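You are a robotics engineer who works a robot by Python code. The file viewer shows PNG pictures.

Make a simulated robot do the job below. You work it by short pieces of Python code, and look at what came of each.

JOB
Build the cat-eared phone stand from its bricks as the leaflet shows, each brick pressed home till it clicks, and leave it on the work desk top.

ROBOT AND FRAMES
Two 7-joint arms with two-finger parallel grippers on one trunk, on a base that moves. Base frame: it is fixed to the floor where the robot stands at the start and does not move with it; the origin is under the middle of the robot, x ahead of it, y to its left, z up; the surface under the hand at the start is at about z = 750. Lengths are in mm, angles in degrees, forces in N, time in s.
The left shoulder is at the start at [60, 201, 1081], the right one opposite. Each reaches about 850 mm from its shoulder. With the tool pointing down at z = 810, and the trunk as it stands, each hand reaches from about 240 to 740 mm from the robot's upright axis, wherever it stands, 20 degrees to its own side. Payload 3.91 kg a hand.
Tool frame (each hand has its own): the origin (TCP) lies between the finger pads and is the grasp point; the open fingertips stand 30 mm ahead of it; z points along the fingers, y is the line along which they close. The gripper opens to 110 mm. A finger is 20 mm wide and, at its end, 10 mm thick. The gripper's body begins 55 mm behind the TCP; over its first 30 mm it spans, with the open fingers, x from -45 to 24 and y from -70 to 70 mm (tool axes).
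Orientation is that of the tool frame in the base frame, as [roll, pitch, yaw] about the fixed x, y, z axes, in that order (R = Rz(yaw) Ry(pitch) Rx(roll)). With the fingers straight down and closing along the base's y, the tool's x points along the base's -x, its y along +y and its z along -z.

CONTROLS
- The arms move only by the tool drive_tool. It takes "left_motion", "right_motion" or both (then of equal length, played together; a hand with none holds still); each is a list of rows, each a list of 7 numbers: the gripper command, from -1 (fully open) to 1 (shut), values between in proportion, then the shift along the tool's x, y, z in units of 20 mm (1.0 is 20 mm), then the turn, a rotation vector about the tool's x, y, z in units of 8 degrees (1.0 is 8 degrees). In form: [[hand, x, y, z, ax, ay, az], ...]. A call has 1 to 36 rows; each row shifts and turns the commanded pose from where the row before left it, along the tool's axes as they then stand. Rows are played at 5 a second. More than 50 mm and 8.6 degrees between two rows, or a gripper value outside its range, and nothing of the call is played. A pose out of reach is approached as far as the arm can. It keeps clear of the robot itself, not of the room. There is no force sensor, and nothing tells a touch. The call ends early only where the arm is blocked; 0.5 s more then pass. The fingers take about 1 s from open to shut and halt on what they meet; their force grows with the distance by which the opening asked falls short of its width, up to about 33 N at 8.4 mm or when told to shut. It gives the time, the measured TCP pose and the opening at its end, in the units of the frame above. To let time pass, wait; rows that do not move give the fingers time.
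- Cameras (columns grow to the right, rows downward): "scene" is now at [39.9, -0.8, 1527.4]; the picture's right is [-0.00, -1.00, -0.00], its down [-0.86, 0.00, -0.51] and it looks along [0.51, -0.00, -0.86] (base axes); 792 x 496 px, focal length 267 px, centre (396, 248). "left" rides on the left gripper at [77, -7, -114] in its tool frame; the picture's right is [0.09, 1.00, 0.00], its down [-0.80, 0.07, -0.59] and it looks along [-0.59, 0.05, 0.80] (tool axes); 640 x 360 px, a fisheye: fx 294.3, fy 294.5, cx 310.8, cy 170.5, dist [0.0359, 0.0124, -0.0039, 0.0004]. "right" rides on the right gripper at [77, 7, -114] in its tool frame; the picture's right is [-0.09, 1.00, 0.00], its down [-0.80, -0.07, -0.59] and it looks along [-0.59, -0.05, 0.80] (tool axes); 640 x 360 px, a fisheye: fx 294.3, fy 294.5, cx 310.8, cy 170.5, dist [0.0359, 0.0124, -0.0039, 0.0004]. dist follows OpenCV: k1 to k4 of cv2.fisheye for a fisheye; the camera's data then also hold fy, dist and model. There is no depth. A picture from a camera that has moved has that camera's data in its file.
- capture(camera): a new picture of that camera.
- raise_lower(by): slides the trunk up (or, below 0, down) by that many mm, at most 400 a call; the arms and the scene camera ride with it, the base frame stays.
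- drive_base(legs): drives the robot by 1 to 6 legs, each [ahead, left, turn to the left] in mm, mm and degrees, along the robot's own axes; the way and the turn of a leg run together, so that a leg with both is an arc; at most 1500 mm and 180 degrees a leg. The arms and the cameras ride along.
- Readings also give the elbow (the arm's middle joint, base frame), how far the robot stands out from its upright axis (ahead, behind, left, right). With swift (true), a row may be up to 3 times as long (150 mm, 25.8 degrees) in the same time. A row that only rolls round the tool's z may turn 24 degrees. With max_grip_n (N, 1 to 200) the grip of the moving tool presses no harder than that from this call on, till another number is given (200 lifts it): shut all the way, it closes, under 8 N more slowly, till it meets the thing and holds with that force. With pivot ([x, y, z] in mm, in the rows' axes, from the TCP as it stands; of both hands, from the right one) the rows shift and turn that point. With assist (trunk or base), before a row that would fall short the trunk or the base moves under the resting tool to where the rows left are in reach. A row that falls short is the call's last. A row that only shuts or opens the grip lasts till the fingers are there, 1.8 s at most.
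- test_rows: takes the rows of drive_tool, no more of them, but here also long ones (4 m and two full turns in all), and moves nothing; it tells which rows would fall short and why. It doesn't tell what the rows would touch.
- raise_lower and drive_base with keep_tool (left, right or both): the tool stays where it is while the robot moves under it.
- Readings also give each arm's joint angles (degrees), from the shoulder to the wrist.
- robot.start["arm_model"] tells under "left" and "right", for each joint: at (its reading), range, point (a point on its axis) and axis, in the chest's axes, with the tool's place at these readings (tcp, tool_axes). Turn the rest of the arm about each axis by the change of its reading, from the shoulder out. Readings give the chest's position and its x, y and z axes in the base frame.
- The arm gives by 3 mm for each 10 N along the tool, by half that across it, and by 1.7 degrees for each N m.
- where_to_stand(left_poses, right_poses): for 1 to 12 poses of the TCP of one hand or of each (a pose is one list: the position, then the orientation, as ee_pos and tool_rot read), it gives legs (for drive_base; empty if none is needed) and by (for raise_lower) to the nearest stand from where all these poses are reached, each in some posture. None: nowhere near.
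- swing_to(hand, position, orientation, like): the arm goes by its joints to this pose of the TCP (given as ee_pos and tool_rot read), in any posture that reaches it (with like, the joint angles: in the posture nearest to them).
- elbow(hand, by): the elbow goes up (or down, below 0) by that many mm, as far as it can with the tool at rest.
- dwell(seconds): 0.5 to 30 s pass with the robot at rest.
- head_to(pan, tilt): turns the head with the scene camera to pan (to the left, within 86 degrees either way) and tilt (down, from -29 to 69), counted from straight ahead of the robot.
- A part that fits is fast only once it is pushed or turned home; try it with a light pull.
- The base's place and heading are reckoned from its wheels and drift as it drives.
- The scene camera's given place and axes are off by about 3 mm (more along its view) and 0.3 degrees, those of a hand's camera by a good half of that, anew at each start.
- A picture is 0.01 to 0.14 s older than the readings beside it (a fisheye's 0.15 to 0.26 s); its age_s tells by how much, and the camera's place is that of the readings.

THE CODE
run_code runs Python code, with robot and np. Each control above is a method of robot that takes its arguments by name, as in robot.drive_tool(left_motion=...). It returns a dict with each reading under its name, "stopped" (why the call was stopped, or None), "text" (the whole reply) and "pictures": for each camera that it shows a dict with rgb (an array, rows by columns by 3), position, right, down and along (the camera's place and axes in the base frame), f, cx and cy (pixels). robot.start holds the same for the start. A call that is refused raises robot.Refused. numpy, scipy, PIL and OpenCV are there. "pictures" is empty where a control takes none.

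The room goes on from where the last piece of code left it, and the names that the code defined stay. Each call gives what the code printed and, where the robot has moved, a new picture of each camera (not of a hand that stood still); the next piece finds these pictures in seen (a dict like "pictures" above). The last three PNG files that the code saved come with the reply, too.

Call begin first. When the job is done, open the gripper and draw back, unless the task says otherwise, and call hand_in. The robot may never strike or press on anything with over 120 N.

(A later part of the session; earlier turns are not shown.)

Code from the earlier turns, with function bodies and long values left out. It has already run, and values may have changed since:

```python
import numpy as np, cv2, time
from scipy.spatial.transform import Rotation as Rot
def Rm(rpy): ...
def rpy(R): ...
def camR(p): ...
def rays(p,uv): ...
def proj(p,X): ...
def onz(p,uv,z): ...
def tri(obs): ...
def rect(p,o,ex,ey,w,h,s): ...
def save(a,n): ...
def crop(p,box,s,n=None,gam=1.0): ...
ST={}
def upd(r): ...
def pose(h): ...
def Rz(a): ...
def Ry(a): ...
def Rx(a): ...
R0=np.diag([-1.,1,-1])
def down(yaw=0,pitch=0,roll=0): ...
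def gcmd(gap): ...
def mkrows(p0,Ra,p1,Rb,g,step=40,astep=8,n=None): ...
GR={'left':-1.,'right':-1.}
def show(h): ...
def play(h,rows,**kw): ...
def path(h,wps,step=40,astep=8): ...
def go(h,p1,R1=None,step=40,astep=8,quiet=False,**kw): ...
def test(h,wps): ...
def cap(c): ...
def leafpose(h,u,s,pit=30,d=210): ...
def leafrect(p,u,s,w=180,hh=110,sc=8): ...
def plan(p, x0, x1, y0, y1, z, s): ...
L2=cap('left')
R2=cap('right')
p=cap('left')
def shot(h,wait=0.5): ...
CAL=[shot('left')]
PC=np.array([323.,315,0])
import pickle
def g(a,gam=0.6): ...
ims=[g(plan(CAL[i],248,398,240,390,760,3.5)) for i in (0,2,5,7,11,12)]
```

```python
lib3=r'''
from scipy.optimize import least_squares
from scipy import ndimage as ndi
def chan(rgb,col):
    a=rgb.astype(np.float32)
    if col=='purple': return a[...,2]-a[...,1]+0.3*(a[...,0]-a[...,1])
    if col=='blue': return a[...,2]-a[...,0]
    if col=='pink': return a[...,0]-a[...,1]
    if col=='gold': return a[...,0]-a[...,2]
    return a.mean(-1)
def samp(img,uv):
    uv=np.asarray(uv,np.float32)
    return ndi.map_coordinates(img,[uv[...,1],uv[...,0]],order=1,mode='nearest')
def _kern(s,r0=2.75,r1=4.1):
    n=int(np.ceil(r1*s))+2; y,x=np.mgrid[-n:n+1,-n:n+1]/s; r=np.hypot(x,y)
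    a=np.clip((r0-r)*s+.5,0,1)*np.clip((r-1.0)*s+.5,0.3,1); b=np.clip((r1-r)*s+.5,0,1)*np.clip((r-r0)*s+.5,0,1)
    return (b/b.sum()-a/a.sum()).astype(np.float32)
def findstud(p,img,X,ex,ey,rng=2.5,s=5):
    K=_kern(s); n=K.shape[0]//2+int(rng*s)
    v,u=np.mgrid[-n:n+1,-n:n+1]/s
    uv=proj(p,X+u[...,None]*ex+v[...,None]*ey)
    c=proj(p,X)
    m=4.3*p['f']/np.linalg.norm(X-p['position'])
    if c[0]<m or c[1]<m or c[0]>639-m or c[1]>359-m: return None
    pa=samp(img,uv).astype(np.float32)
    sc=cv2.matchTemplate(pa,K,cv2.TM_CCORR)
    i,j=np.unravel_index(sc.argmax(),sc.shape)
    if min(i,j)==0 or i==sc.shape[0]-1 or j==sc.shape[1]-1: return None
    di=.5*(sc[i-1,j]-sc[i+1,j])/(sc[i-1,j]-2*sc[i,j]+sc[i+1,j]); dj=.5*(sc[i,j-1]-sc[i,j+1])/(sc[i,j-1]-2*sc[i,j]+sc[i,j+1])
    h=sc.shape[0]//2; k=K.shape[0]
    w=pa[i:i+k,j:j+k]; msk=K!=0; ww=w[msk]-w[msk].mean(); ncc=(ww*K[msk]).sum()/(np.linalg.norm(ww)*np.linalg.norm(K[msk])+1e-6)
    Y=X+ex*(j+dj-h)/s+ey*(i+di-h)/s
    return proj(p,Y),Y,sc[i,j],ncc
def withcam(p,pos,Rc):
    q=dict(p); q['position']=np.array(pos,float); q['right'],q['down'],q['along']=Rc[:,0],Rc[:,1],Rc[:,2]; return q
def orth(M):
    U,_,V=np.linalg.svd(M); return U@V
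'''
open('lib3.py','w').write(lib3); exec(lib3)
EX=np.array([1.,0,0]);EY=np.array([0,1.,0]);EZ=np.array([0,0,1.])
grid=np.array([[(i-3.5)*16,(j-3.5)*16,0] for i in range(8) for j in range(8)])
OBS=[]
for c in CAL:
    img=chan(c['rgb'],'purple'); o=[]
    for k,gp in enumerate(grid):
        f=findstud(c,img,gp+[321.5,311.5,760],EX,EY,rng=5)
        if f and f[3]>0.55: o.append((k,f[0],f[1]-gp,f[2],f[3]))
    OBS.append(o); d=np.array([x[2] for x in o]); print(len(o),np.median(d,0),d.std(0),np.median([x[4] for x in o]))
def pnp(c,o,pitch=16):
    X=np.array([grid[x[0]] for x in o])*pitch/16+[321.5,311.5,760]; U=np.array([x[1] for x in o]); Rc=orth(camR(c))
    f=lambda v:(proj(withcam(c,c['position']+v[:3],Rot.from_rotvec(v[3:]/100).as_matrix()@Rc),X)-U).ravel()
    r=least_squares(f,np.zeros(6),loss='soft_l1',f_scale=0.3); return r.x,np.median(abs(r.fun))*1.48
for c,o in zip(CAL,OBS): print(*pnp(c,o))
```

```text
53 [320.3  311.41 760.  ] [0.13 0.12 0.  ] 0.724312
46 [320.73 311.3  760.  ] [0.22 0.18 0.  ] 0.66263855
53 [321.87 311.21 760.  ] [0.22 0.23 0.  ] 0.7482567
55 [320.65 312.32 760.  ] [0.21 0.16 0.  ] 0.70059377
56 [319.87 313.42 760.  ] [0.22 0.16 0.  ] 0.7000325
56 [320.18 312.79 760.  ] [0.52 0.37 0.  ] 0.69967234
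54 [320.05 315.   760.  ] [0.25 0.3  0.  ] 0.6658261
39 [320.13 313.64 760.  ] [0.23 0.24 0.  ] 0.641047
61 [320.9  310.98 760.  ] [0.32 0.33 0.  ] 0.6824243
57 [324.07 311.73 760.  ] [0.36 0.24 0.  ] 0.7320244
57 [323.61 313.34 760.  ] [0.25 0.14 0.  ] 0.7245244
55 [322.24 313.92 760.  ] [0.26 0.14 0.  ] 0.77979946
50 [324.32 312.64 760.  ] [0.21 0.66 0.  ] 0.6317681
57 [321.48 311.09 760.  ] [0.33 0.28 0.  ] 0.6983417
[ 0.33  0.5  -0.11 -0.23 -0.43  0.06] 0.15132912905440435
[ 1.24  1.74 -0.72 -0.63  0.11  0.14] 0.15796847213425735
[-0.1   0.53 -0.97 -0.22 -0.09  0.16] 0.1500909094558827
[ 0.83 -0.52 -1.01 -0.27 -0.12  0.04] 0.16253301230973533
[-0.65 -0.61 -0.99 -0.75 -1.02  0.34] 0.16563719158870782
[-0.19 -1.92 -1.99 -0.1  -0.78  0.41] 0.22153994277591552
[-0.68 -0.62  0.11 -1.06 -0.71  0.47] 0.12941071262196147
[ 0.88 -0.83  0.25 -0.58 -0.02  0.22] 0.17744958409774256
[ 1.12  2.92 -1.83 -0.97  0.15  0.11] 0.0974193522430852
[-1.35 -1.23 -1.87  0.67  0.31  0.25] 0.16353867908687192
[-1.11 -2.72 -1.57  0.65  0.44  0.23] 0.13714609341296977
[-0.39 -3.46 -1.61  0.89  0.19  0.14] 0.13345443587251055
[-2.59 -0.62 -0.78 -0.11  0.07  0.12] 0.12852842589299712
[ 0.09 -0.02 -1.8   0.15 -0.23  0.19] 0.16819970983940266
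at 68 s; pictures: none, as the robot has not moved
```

```python
NOMp={'left':np.array([77.,-7,-114.4]),'right':np.array([77.,7,-114.4])}
NOMR={'left':orth(np.mean([c['R'].T@camR(c) for c in CAL],0))}
print(np.mean([c['R'].T@(c['position']-c['tcp']) for c in CAL],0),np.std([c['R'].T@(c['position']-c['tcp']) for c in CAL],0))
def calib(src,CAL=CAL,OBS=OBS,h='left',fixpitch=False):
    base=[]
    for c in CAL:
        Ra=orth(camR(c))@NOMR[h].T; pa=c['position']-Ra@NOMp[h]
        if src=='pic': base.append((pa,Ra))
        elif src=='tcp': base.append((c['tcp'],c['R']))
        else: base.append(((pa+c['tcp'])/2,orth(Ra+c['R'])))
    n=len(CAL); XS=[np.array([grid[x[0]] for x in o]) for o in OBS]; US=[np.array([x[1] for x in o]) for o in OBS]
    def f(v):
        out=[]; cp=NOMp[h]+v[:3]; cR=Rot.from_rotvec(np.radians(v[3:6])).as_matrix()@NOMR[h]
        for i,c in enumerate(CAL):
            e=v[11+6*i:17+6*i]; R=Rot.from_rotvec(np.radians(e[3:])).as_matrix()@base[i][1]; t=base[i][0]+e[:3]
            X=(XS[i]*(1+v[10]/16))@Rz(v[9]).T+[321.5,311.5,760]+v[6:9]
            out.append(((proj(withcam(c,t+R@cp,R@cR),X)-US[i])/0.25).ravel()); out.append(e/[.6,.6,.6,.12,.12,.12])
        out.append(v[:6]/[2,2,2,.3,.3,.3]); out.append([v[10]/(0.001 if fixpitch else 1)])
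        return np.concatenate(out)
    r=least_squares(f,np.zeros(11+6*n),loss='soft_l1',f_scale=2)
    E=r.x[11:].reshape(-1,6); print(src,'cam',r.x[:6],'plate',r.x[6:10]+[321.5,311.5,760,0],'pitch',16+r.x[10],'noise',E.std(0),r.cost)
    return r.x
for src in('pic','tcp','avg'): v=calib(src)
print(v[11:].reshape(-1,6))
v=calib('avg',fixpitch=True)
```

```text
[  76.96   -7.06 -114.42] [0.8  0.85 0.86]
pic cam [-0.29  1.39  0.47 -0.11 -0.22 -0.05] plate [321.81 313.24 761.76  -0.07] pitch 15.914030051783866 noise [0.5  0.47 0.78 0.1  0.1  0.05] 382.8860007626613
tcp cam [ 0.04  1.61  2.38 -0.11 -0.21  0.02] plate [321.58 313.72 759.    -0.15] pitch 15.96965803772607 noise [0.72 0.59 0.61 0.09 0.1  0.06] 387.07686796652155
avg cam [-0.13  1.53  1.39 -0.11 -0.22 -0.01] plate [321.72 313.51 760.39  -0.11] pitch 15.943787684367813 noise [0.49 0.44 0.58 0.09 0.1  0.05] 378.1365169564848
[[ 1.13  0.11  0.75 -0.1  -0.04 -0.09]
 [ 0.37  0.17  0.24 -0.07  0.01 -0.02]
 [-0.08  0.36  0.16 -0.13  0.1   0.03]
 [-0.56  0.51  0.32 -0.05  0.06 -0.08]
 [-0.26  0.69  0.47 -0.05 -0.22  0.05]
 [-0.02 -0.43 -0.81  0.09 -0.24  0.08]
 [-0.33 -0.05  1.28 -0.09 -0.04  0.08]
 [ 0.29 -0.74  0.25 -0.14  0.06  0.04]
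 [ 0.15  0.46 -0.62 -0.15  0.07 -0.  ]
 [-0.03 -0.35 -0.51  0.06  0.09  0.  ]
 [-0.63 -0.41 -0.16  0.07  0.08 -0.01]
 [ 0.92 -0.68 -0.06  0.17 -0.   -0.06]
 [-0.34  0.27 -0.8  -0.06  0.01 -0.  ]
 [-0.23  0.01 -0.33  0.03  0.04 -0.03]]
avg cam [ 0.11  1.5   1.07 -0.11 -0.22 -0.01] plate [321.71 313.49 760.01  -0.11] pitch 15.999991855256052 noise [0.5  0.43 0.61 0.09 0.1  0.05] 378.365851085334
at 68 s; pictures: none, as the robot has not moved
```

```python
CAMp={'left':NOMp['left']+v[:3]}; CAMR={'left':Rot.from_rotvec(np.radians(v[3:6])).as_matrix()@NOMR['left']}
PL=np.array([321.71,313.49,760.0]); PLyaw=-0.11
def fixcam(c):
    h=c['hand']; Ra=orth(camR(c))@NOMR[h].T; pa=c['position']-Ra@NOMp[h]
    t=(pa+c['tcp'])/2; R=orth(Ra+c['R'])
    q=withcam(c,t+R@CAMp[h],R@CAMR[h]); q['t']=t; q['Rt']=R; return q
def plate_fix(c,full=False):
    q=fixcam(c); img=chan(c['rgb'],'purple'); X=[];U=[]
    for gp in grid:
        x=Rz(PLyaw)@gp+PL; f=findstud(q,img,x,EX,EY,rng=3)
        if f and f[3]>0.55: X.append(x);U.append(f[0])
    X=np.array(X);U=np.array(U); h=c['hand']
    def cam(v):
        R=Rot.from_rotvec(np.radians(v[3:])).as_matrix()@q['Rt']; return withcam(q,q['t']+v[:3]+R@CAMp[h],R@CAMR[h])
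    r=least_squares(lambda v:np.r_[((proj(cam(v),X)-U)/0.25).ravel(),v[3:]/0.1],np.zeros(6),loss='soft_l1',f_scale=2)
    return q['t']+r.x[:3],rpy(Rot.from_rotvec(np.radians(r.x[3:])).as_matrix()@q['Rt']@R0.T),q['t']
go('left',[335,313,815],down())
for i in range(2):
    c=shot('left'); print('rest',c['tcp'],c['position'],*plate_fix(c))
for d in [(0,0,0),(0,0,0),(0,0,0),(0.5,0,0),(0.5,0,0),(-0.5,0,0),(-0.5,0,0),(0,.5,0),(0,.5,0),(0,-1,0),(0,0,5),(0,0,-5)]:
    upd(robot.drive_tool(left_motion=[[-1,-d[0]/20,d[1]/20,-d[2]/20,0,0,0]])); a=ST['left_ee_pos']
    c=shot('left'); print(d,a,c['tcp'],*plate_fix(c))
```

```text
left t=69.7 pos [333.6 312.5 814.1] rot [-179.8, 0.1, -180.0] gap 110.0 q [9.4, 36.8, -18.1, 125.0, -33.9, 13.5, 9.2] stopped None
rest [333.5 312.5 814.1] [257.5 306.2 929.4] [334.55 312.91 814.98] [-0.22 -0.05 -0.02] [334.07 312.77 814.59]
rest [333.5 312.5 814.1] [257.5 306.2 929.4] [334.56 312.92 814.97] [-0.23 -0.05 -0.01] [334.07 312.77 814.59]
(0, 0, 0) [333.5, 312.5, 814.1] [333.5 312.5 814.1] [334.53 312.93 814.97] [-0.23 -0.07 -0.01] [334.07 312.77 814.59]
(0, 0, 0) [333.5, 312.5, 814.1] [333.5 312.5 814.1] [334.56 312.93 814.95] [-0.24 -0.05 -0.02] [334.07 312.78 814.59]
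(0, 0, 0) [333.5, 312.5, 814.1] [333.5 312.5 814.1] [334.56 312.93 814.95] [-0.23 -0.06 -0.01] [334.07 312.77 814.59]
(0.5, 0, 0) [335.1, 310.9, 813.7] [335.1 311.  813.7] [335.36 311.82 814.52] [-0.28 -0.06 -0.01] [335.3  311.57 814.56]
(0.5, 0, 0) [335.0, 311.0, 813.7] [335.  311.  813.7] [335.31 311.81 814.54] [-0.28 -0.07 -0.03] [335.25 311.57 814.56]
(-0.5, 0, 0) [335.3, 311.7, 815.1] [335.3 311.6 815.1] [335.12 311.62 815.03] [-0.22 -0.09 -0.01] [335.   312.05 815.  ]
(-0.5, 0, 0) [335.2, 311.5, 815.6] [335.1 311.5 815.6] [334.97 311.54 815.56] [-0.27 -0.07  0.  ] [334.8  311.95 815.5 ]
(0, 0.5, 0) [334.4, 313.0, 815.5] [334.1 312.8 816. ] [334.51 312.27 815.52] [-0.22 -0.03 -0.02] [334.46 312.9  815.99]
(0, 0.5, 0) [334.4, 312.7, 814.0] [334.5 312.6 813.9] [334.38 313.08 814.97] [-0.12 -0.04  0.  ] [335.01 312.58 814.66]
(0, -1, 0) [333.6, 311.9, 815.4] [333.7 312.  815.5] [334.14 311.97 815.51] [-0.18 -0.05 -0.01] [333.65 311.73 816.01]
(0, 0, 5) [333.0, 312.2, 820.6] [333.1 312.2 820.4] [334.38 312.82 820.39] [-0.17 -0.02 -0.  ] [334.21 312.51 820.55]
(0, 0, -5) [333.7, 313.1, 816.1] [333.3 313.1 815.5] [333.93 312.47 815.24] [-0.19 -0.   -0.  ] [333.86 312.77 814.95]
at 82 s; pictures: scene, left
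```

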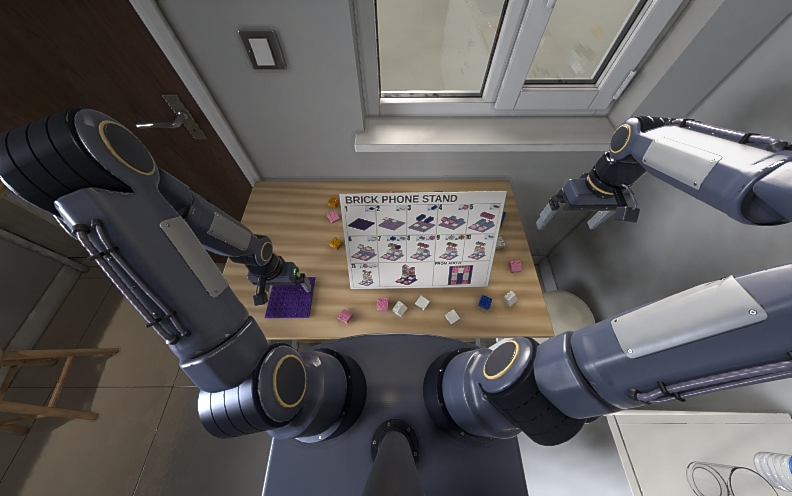

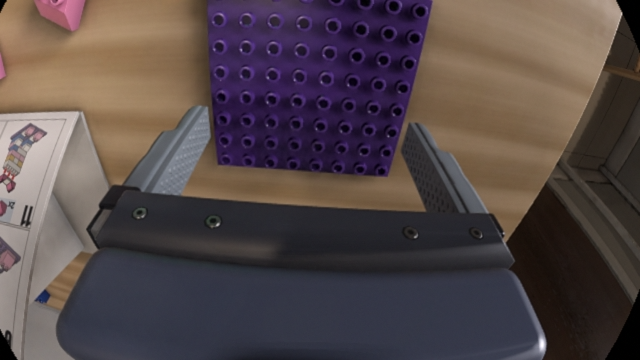

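```python
def reach(h,x,y,yaw,z=783,back=False):
    p,R=pose(h); sy=250 if h=='left' else -390
    if back: w=[([p[0],p[1],950],R),([450,sy,1100],down()),([max(x,640),y,1100],down(yaw)),([max(x,640),y,900],down(yaw)),([x,y,z],down(yaw))]
    else: w=[([p[0],p[1],900],R),([300,y,880],down(yaw)),([x,y,z],down(yaw))]
    t=test(h,w); return t[:200]
for nm,x,y,yaw in [('pinkslope',260,145,-30),('pinkslope',260,145,60),('pink22',295,40,0),('wslope',282,-13,45),('wslope',282,-13,-45),('tile',300,-78,40),('tile',300,-78,-50),('tile',258,-162,-50),('blue22',300,-264,-20)]:
    print('L',nm,yaw,reach('left',x,y,yaw))
for nm,x,y,yaw in [('stage',290,40,0),('stage',290,-20,0),('stage',290,-60,0),('stage',290,-60,60),('stage',290,0,60),('tile',258,-162,40),('tile',258,-162,-50),('wslope',311,-340,0)]:
    print('R',nm,yaw,reach('right',x,y,yaw))
for nm,x,y,yaw in [('w26',694,125,-90),('w26',694,125,80),('p26',677,8,15),('p24',611,-97,-75),('b24',692,-165,0),('w24',643,-262,-10)]:
    print('L',nm,yaw,reach('left',x,y,yaw,back=True))
for nm,x,y,yaw in [('p26',677,8,15),('p24',611,-97,105),('b24',692,-165,0),('w24',643,-262,-10),('tile',690,-392,-20)]:
    print('R',nm,yaw,reach('right',x,y,yaw,back=True))
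```

```text
L pinkslope -30 left hand would fall short: row 4 (row 4: the arm would meet the robot's body; short by 25.0 mm and 0.0 degrees; the last pose is in reach with the trunk moved by -50.0 mm; with assist the robot looks
L pinkslope 60 every row is in reach
L pink22 0 every row is in reach
L wslope 45 every row is in reach
L wslope -45 every row is in reach
L tile 40 every row is in reach
L tile -50 every row is in reach
L tile -50 left hand would fall short: row 5 (row 5: the arm would meet the robot's body; short by 12.0 mm and 0.0 degrees; the last pose is in reach with the trunk moved by -50.0 mm; with assist the robot looks
L blue22 -20 every row is in reach
R stage 0 every row is in reach
R stage 0 every row is in reach
R stage 0 every row is in reach
R stage 60 every row is in reach
R stage 60 every row is in reach
R tile 40 right hand would fall short: row 4 (row 4: the arm would meet the robot's body; short by 19.0 mm and 0.0 degrees; the last pose is in reach with the trunk moved by -50.0 mm; with assist the robot look
R tile -50 every row is in reach
R wslope 0 every row is in reach
L w26 -90 left hand would fall short: row 6, 7 (row 6: joint 4 at its end (1 is at the shoulder); short by 31.0 mm and 10.0 degrees; another posture of the arm reaches the last pose; with assist the robot looks
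L w26 80 left hand would fall short: row 6, 7 (row 6: joint 4 at its end (1 is at the shoulder); short by 30.0 mm and 9.0 degrees; another posture of the arm reaches the last pose; with assist the robot looks 
L p26 15 left hand would fall short: row 5, 6, 7 (row 5: joint 4 at its end (1 is at the shoulder); short by 41.0 mm and 2.0 degrees; the last pose is in reach with the trunk moved by -50.0 mm; with assist the
L p24 -75 left hand would fall short: row 6, 7 (row 6: joint 4 at its end (1 is at the shoulder); short by 50.0 mm and 9.0 degrees; another posture of the arm reaches the last pose; with assist the robot looks 
L b24 0 left hand would fall short: row 6, 7, 8 (row 6: joint 4 at its end (1 is at the shoulder); short by 143.0 mm and 0.0 degrees; no clear posture reaches the last pose from here; it does with the base 20
L w24 -10 left hand would fall short: row 6, 7, 8 (row 6: joint 4 at its end (1 is at the shoulder); short by 164.0 mm and 2.0 degrees; no clear posture reaches the last pose from here; it does with the base 14
R p26 15 right hand would fall short: row 5, 6, 7 (row 5: joint 4 at its end (1 is at the shoulder); short by 56.0 mm and 2.0 degrees; the last pose is in reach with the trunk moved by -100.0 mm; with assist t
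R p24 105 every row is in reach
R b24 0 right hand would fall short: row 4, 5 (row 4: joint 4 at its end (1 is at the shoulder); short by 32.0 mm and 0.0 degrees; another posture of the arm reaches the last pose; with assist the robot looks
R w24 -10 every row is in reach
R tile -20 right hand would fall short: row 4, 5, 6 (row 4: joint 4 at its end (1 is at the shoulder); short by 51.0 mm and 4.0 degrees; no clear posture reaches the last pose from here; it does with the base 10
at 82 s; pictures: scene
```

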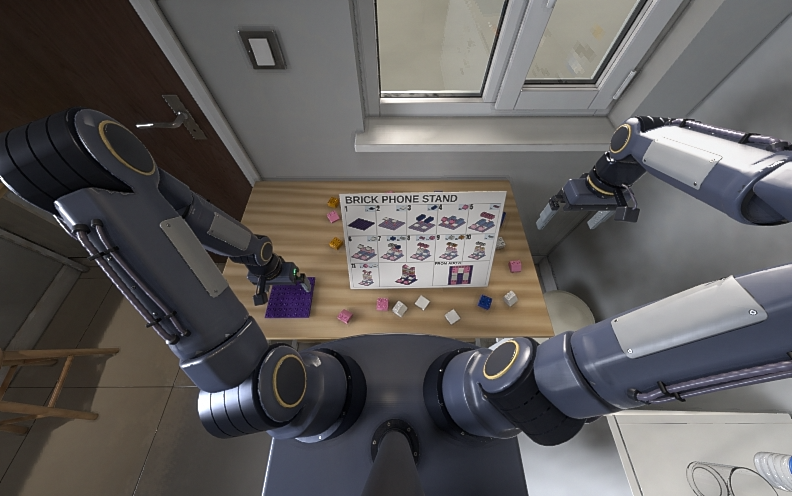

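```python
go('left',[335,330,900],down())
print(test('left',[([250,480,920],down(-100,10))]))
go('left',[250,480,920],down(-100,10))
A=shot('left')
print(test('left',[([130,480,900],down(-100,20))]))
print(A['position'])
```

```text
left t=83.3 pos [337.8 326.9 901.3] rot [179.6, 0.0, 180.0] gap 110.0 q [10.3, 19.8, -12.7, 124.3, -28.8, 31.6, 2.0] stopped None
every row is in reach
left t=86.6 pos [247.6 480.5 920.5] rot [179.9, 9.8, 80.0] gap 110.0 q [61.5, 14.8, 6.9, 110.6, -12.1, 47.7, -146.9] stopped None
every row is in reach
[ 258.7  576.9 1019.5]
at 87 s; pictures: scene, left
```

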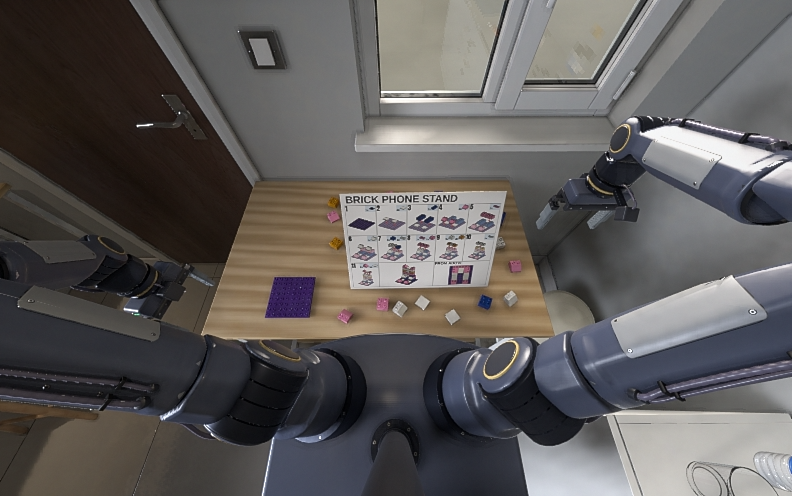

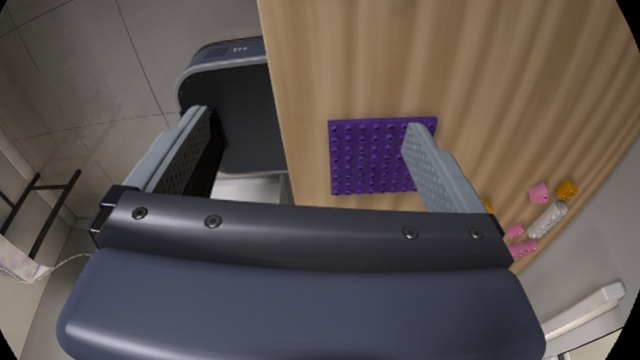

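```python
print(test('left',[([210,450,880],down(-100,50))]))
go('left',[210,450,880],down(-100,50))
A2=shot('left'); print(A2['position'])
crop(A2,(100,0,500,220),4,'a.png',gam=0.6)
```

```text
every row is in reach
left t=88.7 pos [210.1 450.3 882.2] rot [179.7, 49.9, 80.0] gap 110.0 q [73.6, 36.0, 10.1, 94.0, -0.2, 80.1, -162.3] stopped None
[226.2 585.6 895.5]
at 89 s; pictures: scene, left, a.png
```

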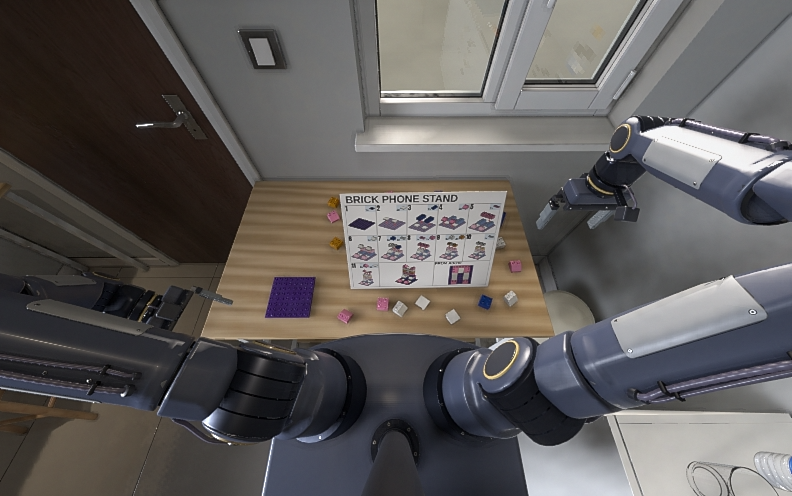

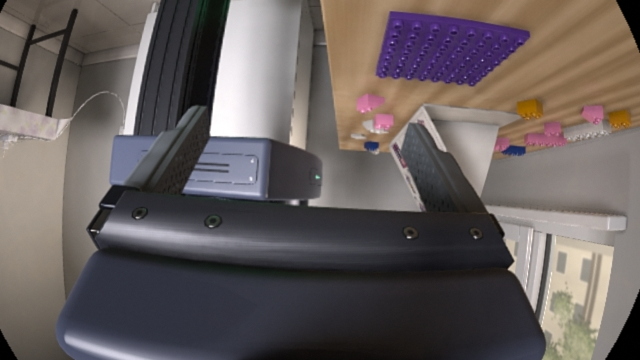

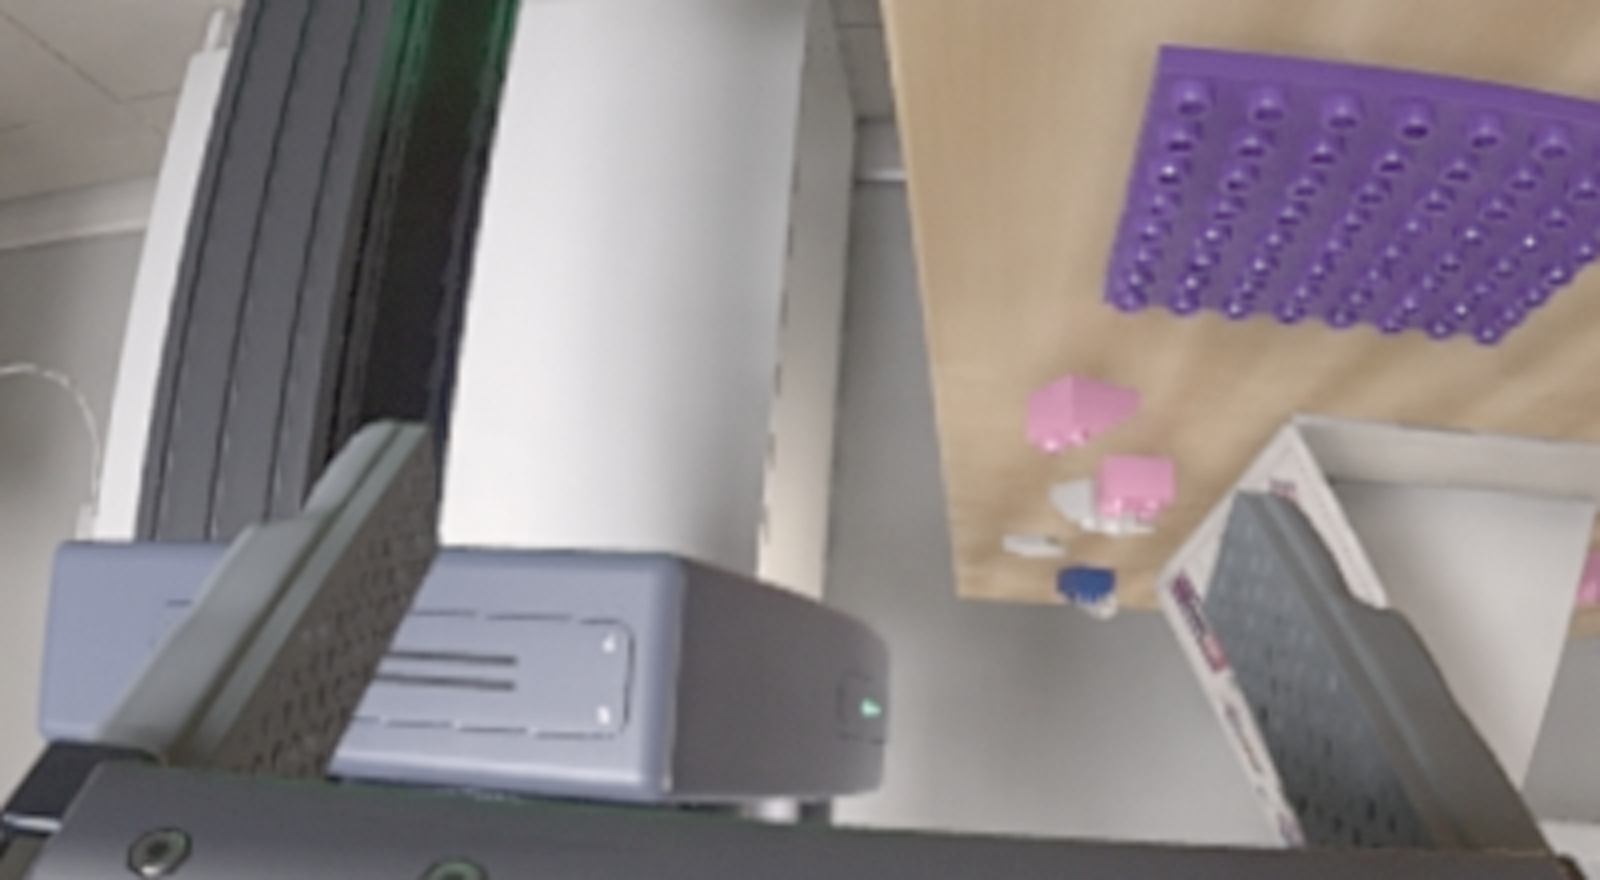

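```python
def ony(p,uv,y):
    d=rays(p,uv); o=np.array(p['position'],float); return o+d*((y-o[1])/d[:,1])[:,None]
Sx=seen['scene']
print('slab corner',tri([(Sx,(300,352)),(A2,(266,198))]))
for y in (150,200,250): print(y,ony(A2,[(268,139),(266,198),(113,136),(210,100)],y))
print('front',ony(A2,[(322,162),(321,195)],0))
w=[([200,450,930],down(-60,30)),([90,450,860],down(-30,35)),([90,430,690],down(-30,40))]
print(test('left',w))
play('left',path('left',w,step=30)); show('left')
A3=shot('left'); save(g(A3['rgb'][:230,::-1][::-1],0.55).repeat(2,0).repeat(2,1),'a.png')
```

```text
slab corner (array([131.63, 210.26, 911.03]), [[-1.4, 3.4], [5.4, 0.7]])
150 [[ 104.16  150.    822.36]
 [ 107.97  150.    913.13]
 [-213.77  150.    822.68]
 [  -3.69  150.    758.82]]
200 [[ 118.16  200.    830.76]
 [ 121.54  200.    911.1 ]
 [-163.27  200.    831.04]
 [  22.69  200.    774.51]]
250 [[ 132.17  250.    839.15]
 [ 135.11  250.    909.08]
 [-112.77  250.    839.4 ]
 [  49.08  250.    790.2 ]]
front [[177.32   0.   839.23]
 [179.49   0.   905.21]]
every row is in reach
left t=93.1 pos [ 87.9 429.5 689.3] rot [-179.7, 39.6, 150.0] gap 110.0 q [117.3, 59.4, 17.1, 107.2, 32.8, 31.5, -173.6] stopped None
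at 94 s; pictures: scene, left, a.png
```

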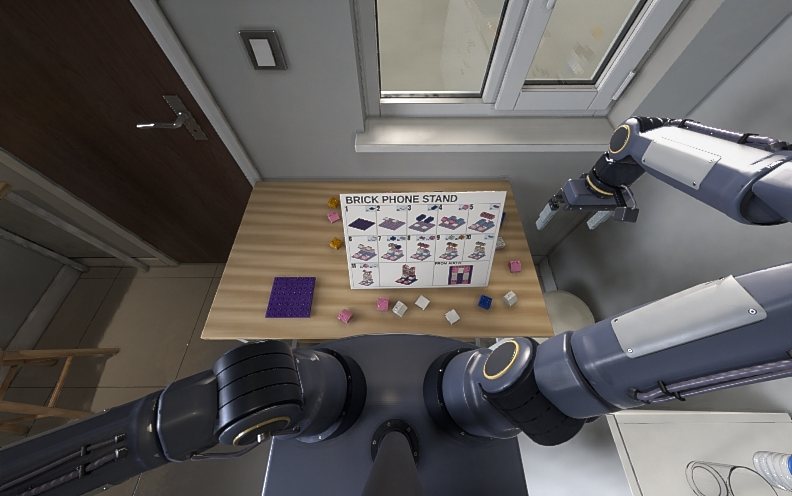

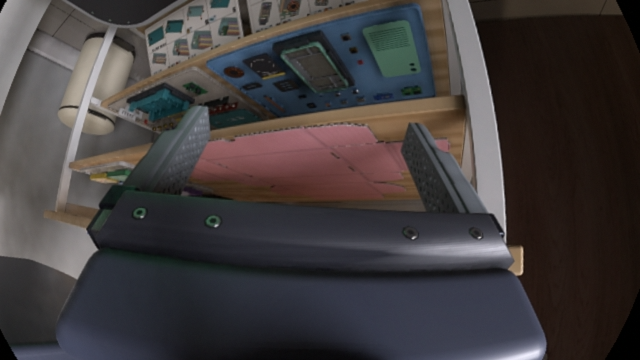

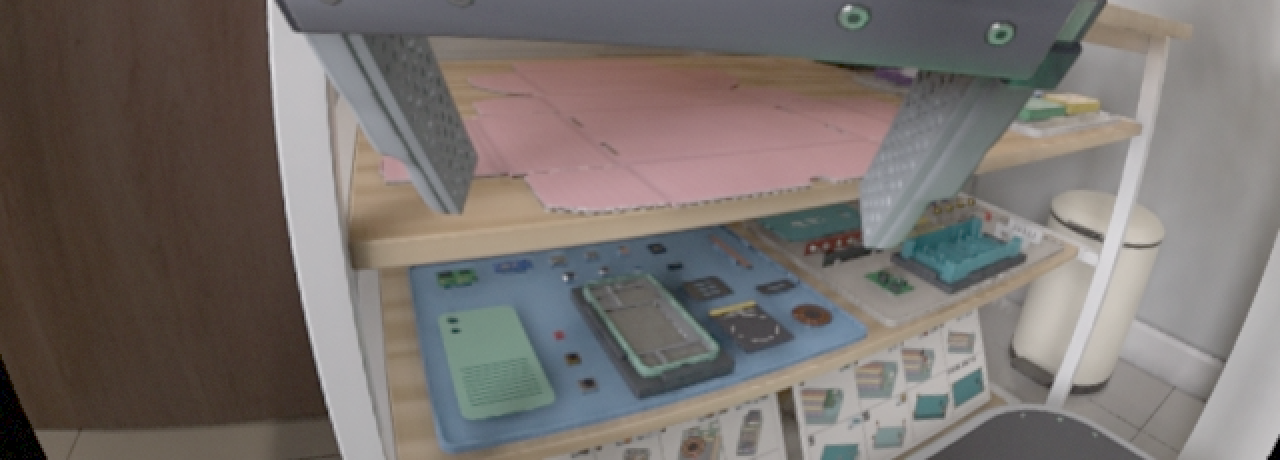

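```python
w=[([70,420,640],down(-35,15))]
print(test('left',w))
play('left',path('left',w,step=30)); show('left')
A4=shot('left'); save(cv2.resize(g(A4['rgb'][:230],0.55),None,fx=2.5,fy=2.5,interpolation=cv2.INTER_CUBIC),'a.png')
w=[([50,380,560],down(-35,15))]
print(test('left',w))
```

```text
every row is in reach
left t=94.9 pos [ 69.2 420.  639.1] rot [179.8, 15.3, 144.7] gap 110.0 q [113.6, 62.8, 19.5, 115.3, 26.4, -4.7, -169.4] stopped None
every row is in reach
at 95 s; pictures: scene, left, a.png
```

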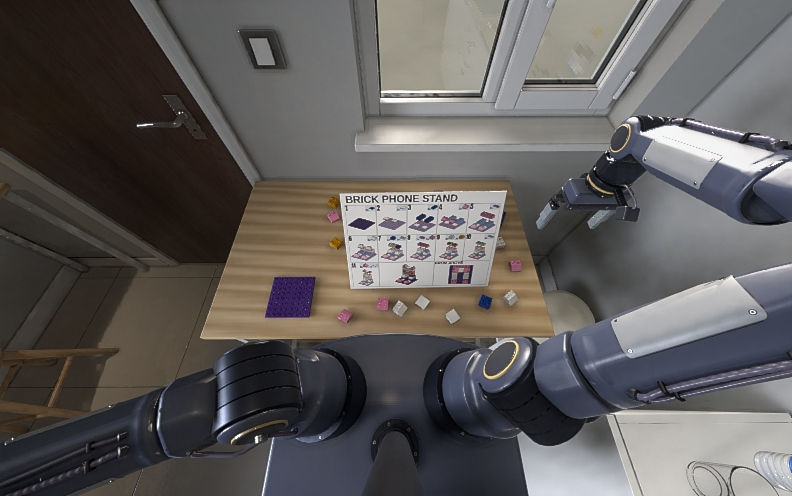

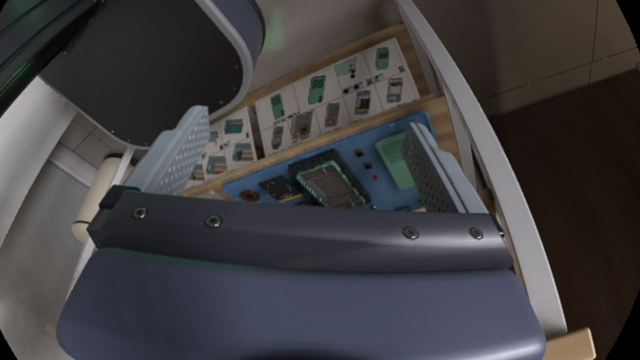

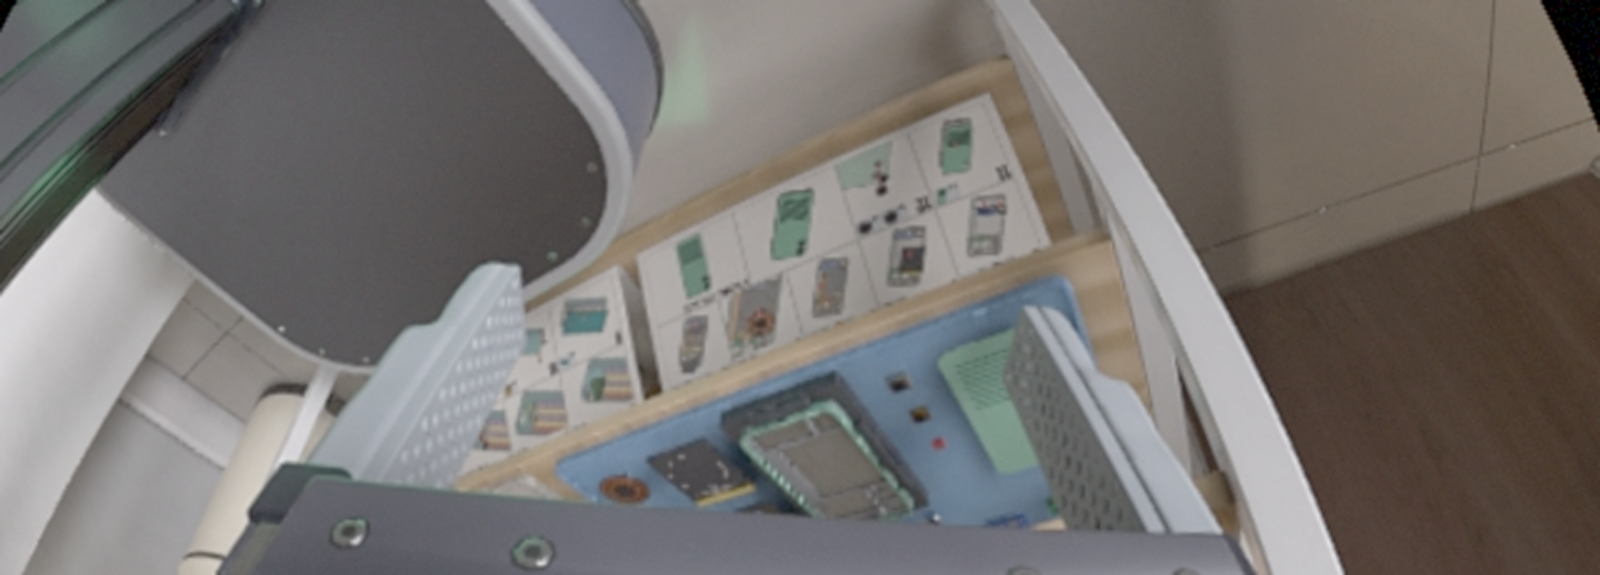

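```python
w=[([60,345,560],down(-35,5))]
print(test('left',w))
play('left',path('left',w,step=25)); show('left')
A5=shot('left'); save(cv2.resize(g(A5['rgb'][:230],0.55),None,fx=2.5,fy=2.5,interpolation=cv2.INTER_CUBIC),'a.png')
print(A4['position'],A5['position'])
```

```text
every row is in reach
left t=96.7 pos [ 60.7 345.4 560.5] rot [180.0, 4.9, 145.4] gap 110.0 q [107.3, 82.2, 12.4, 114.5, 6.2, -32.3, -148.3] stopped None
[-19.9 474.2 728.8] [-13.3 385.8 668.9]
at 97 s; pictures: scene, left, a.png
```

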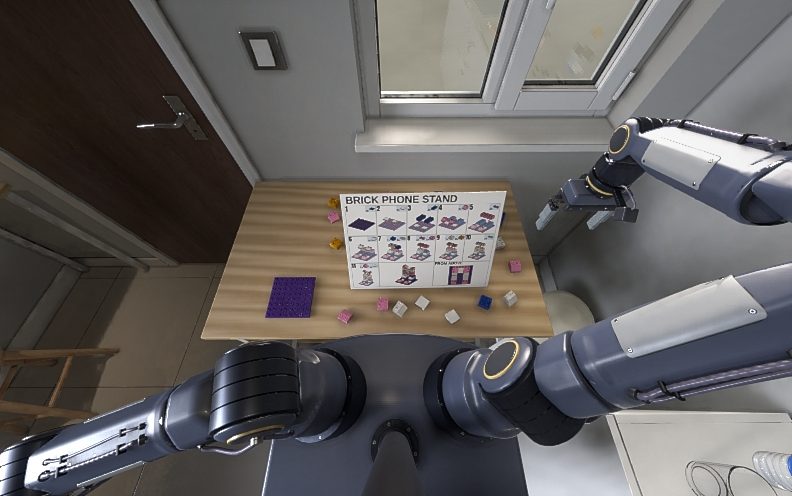

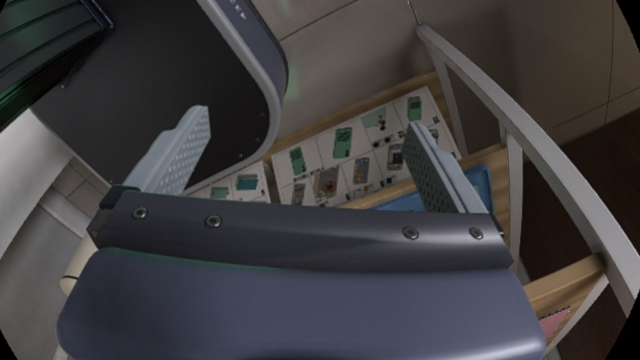

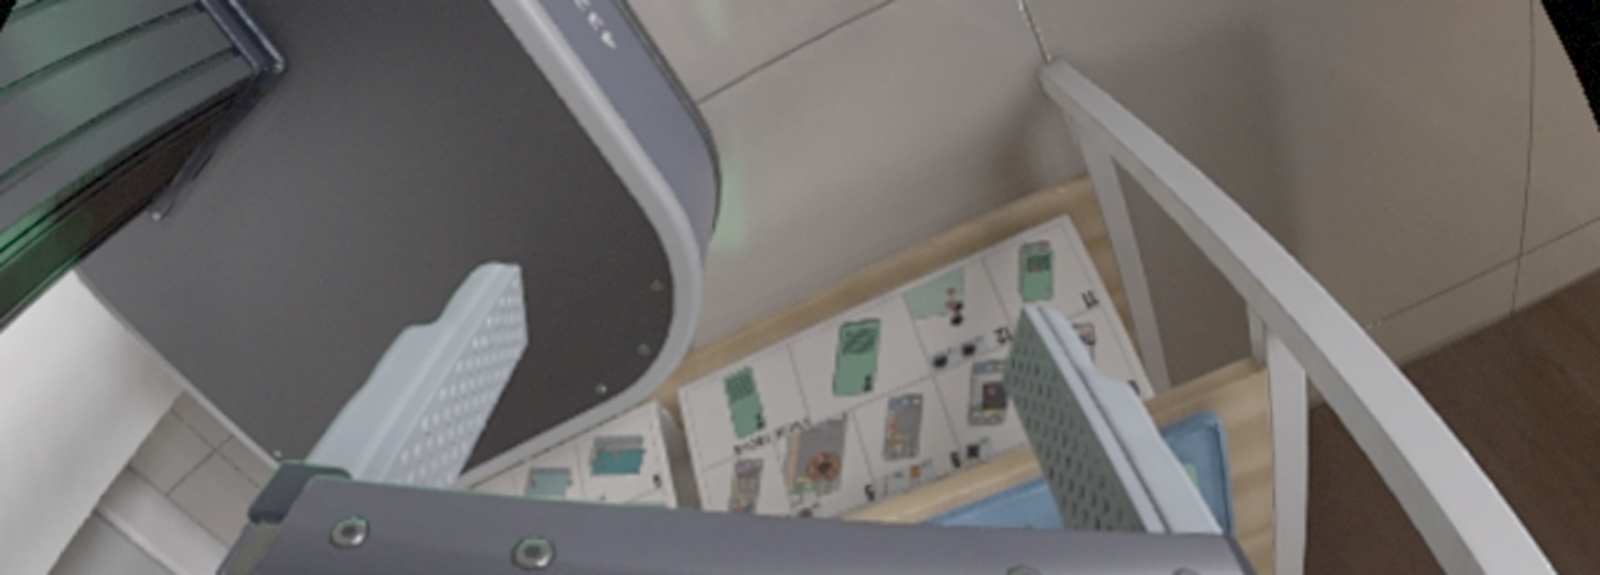

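```python
def T2(a,b): return tri([(A4,np.array(a)/2.5),(A5,np.array(b)/2.5)])
print('low leaflet corner',T2((989,93),(1065,213)))
print('low leaflet corner2',T2((637,254),(678,389)))
print('low leaflet corner3',T2((618,266),(657,401)))
print('low shelf corner',T2((1012,57),(1090,178)))
print('mid shelf corner',T2((1108,234),(1265,361)))
for a,b in [((592,167),(657,286)),((586,222),(644,349)),((552,256),(601,389)),((282,328),(277,454))]: print('base screw',T2(a,b))
print('col',T2((163,132),(157,214)))
w=[([80,420,690],down(-30,30)),([90,450,880],down(-20,20)),([250,420,950],down(0,0)),([340,320,900],down(0,0))]
print(test('left',w))
play('left',path('left',w,step=35)); show('left')
```

```text
low leaflet corner (array([354.96, 482.74,  53.65]), [[-0.2, -0.1], [0.3, 0.1]])
low leaflet corner2 (array([336.87,  68.07,  84.36]), [[-0.5, 0.4], [0.5, -0.5]])
low leaflet corner3 (array([330.24,  48.9 ,  99.82]), [[-0.5, 0.3], [0.6, -0.3]])
low shelf corner (array([331.48, 517.47,  49.44]), [[-0.1, 0.6], [0.1, -0.6]])
mid shelf corner (array([290.58, 514.87, 384.1 ]), [[-0.1, 0.2], [0.1, -0.3]])
base screw (array([162.54, 189.7 , 239.73]), [[-0.2, 0.5], [0.2, -0.6]])
base screw (array([198.6 , 154.16, 244.98]), [[-0.3, 0.3], [0.4, -0.4]])
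base screw (array([205.72, 111.82, 255.36]), [[-0.4, 0.7], [0.5, -0.8]])
base screw (array([ 35.03, 164.67, 513.72]), [[-2.6, -0.7], [3.5, 1.2]])
col (array([-107.  ,  -99.76,  249.25]), [[-0.4, 0.3], [0.5, -0.4]])
every row is in reach
left t=102.1 pos [339.3 320.8 897.3] rot [179.8, -0.1, 179.8] gap 110.0 q [52.7, 24.8, 38.3, 124.3, -54.8, 43.7, 25.6] stopped None
at 102 s; pictures: scene, left
```

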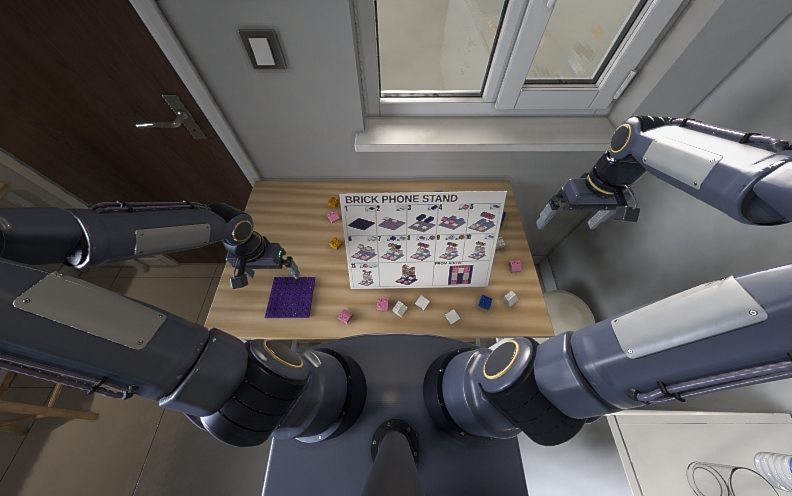

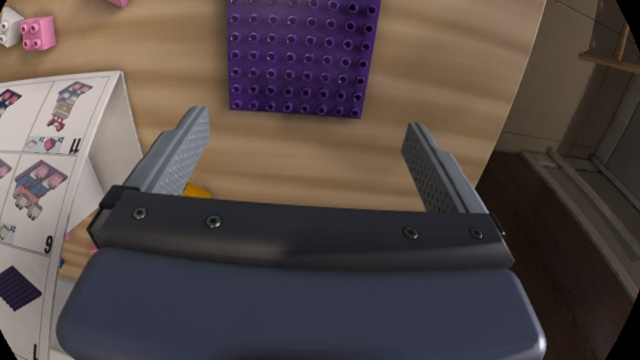

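```python
lib4=r'''
CMD={}
def resync(h,a=1.0):
    p,R=pose(h)
    if h not in CMD or a>=1: CMD[h]=(p,R); return
    c,C=CMD[h]; CMD[h]=(c+a*(p-c),C@Rot.from_rotvec(a*Rot.from_matrix(C.T@R).as_rotvec()).as_matrix())
def path(h,wps,step=40,astep=8):
    p,R=CMD[h]; rows=[]
    for w in wps:
        p1=np.array(w[0],float); R1=R if w[1] is None else w[1]
        rows+=mkrows(p,R,p1,R1,GR[h],step,astep); p,R=p1,R1
    return rows,(p,R)
def test(h,wps):
    rows,_=path(h,wps,step=200,astep=30)
    return robot.test_rows(**{h+'_motion':rows})['text']
class Halt(Exception): pass
def via(h,wps,step=40,astep=8,a=0.5,quiet=True,check=True,**kw):
    rows,end=path(h,wps,step,astep)
    if check:
        t=test(h,wps)
        if not t.startswith('every row'): raise Halt(t)
    r=play(h,rows,**kw); CMD[h]=end
    if r['stopped'] or 'short' in r['text']:
        print(r['text'][:300]); show(h); resync(h); raise Halt(str(r['stopped']))
    if a>0: resync(h,a)
    if not quiet: show(h)
    return r
def go(h,p1,R1=None,**kw): return via(h,[(p1,R1)],**kw)
def rel(h,d,dyaw=0,a=0,**kw):
    p,R=CMD[h]; kw.setdefault('check',False); return via(h,[(p+np.array(d,float),Rz(dyaw)@R)],a=a,**kw)
def grip(h,gap,n=None,extra=1):
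    GR[h]=gcmd(gap); kw={} if n is None else {'max_grip_n':n}
    upd(robot.drive_tool(**{h+'_motion':[[GR[h],0,0,0,0,0,0]]*extra},**kw)); return ST[h+'_finger_gap']
def yawof(R): return float(np.degrees(np.arctan2(-R[1,0],-R[0,0])))
'''
open('lib4.py','w').write(lib4); exec(lib4)
resync('left');resync('right')
r=robot.elbow(hand='left',by=80); upd(r); show('left'); print(ST['left_elbow']); resync('left',0.5)
via('left',[([300,150,880],down(0)),([295,-70,850],down(0))],quiet=False)
c=shot('left'); crop(c,(140,0,480,200),4.5,'a.png')
```

```text
left t=103.9 pos [340.5 320.6 898.4] rot [179.8, 0.0, 179.7] gap 110.0 q [-0.9, 21.9, -24.8, 124.3, -20.0, 29.5, -4.9] stopped None
[188.7, 308.0, 1375.8]
left t=106.5 pos [296.7 -72.5 850.5] rot [179.8, 0.0, 179.8] gap 110.0 q [-57.9, 57.0, -13.6, 112.7, -3.9, 26.6, 52.6] stopped None
at 107 s; pictures: scene, left, a.png
```

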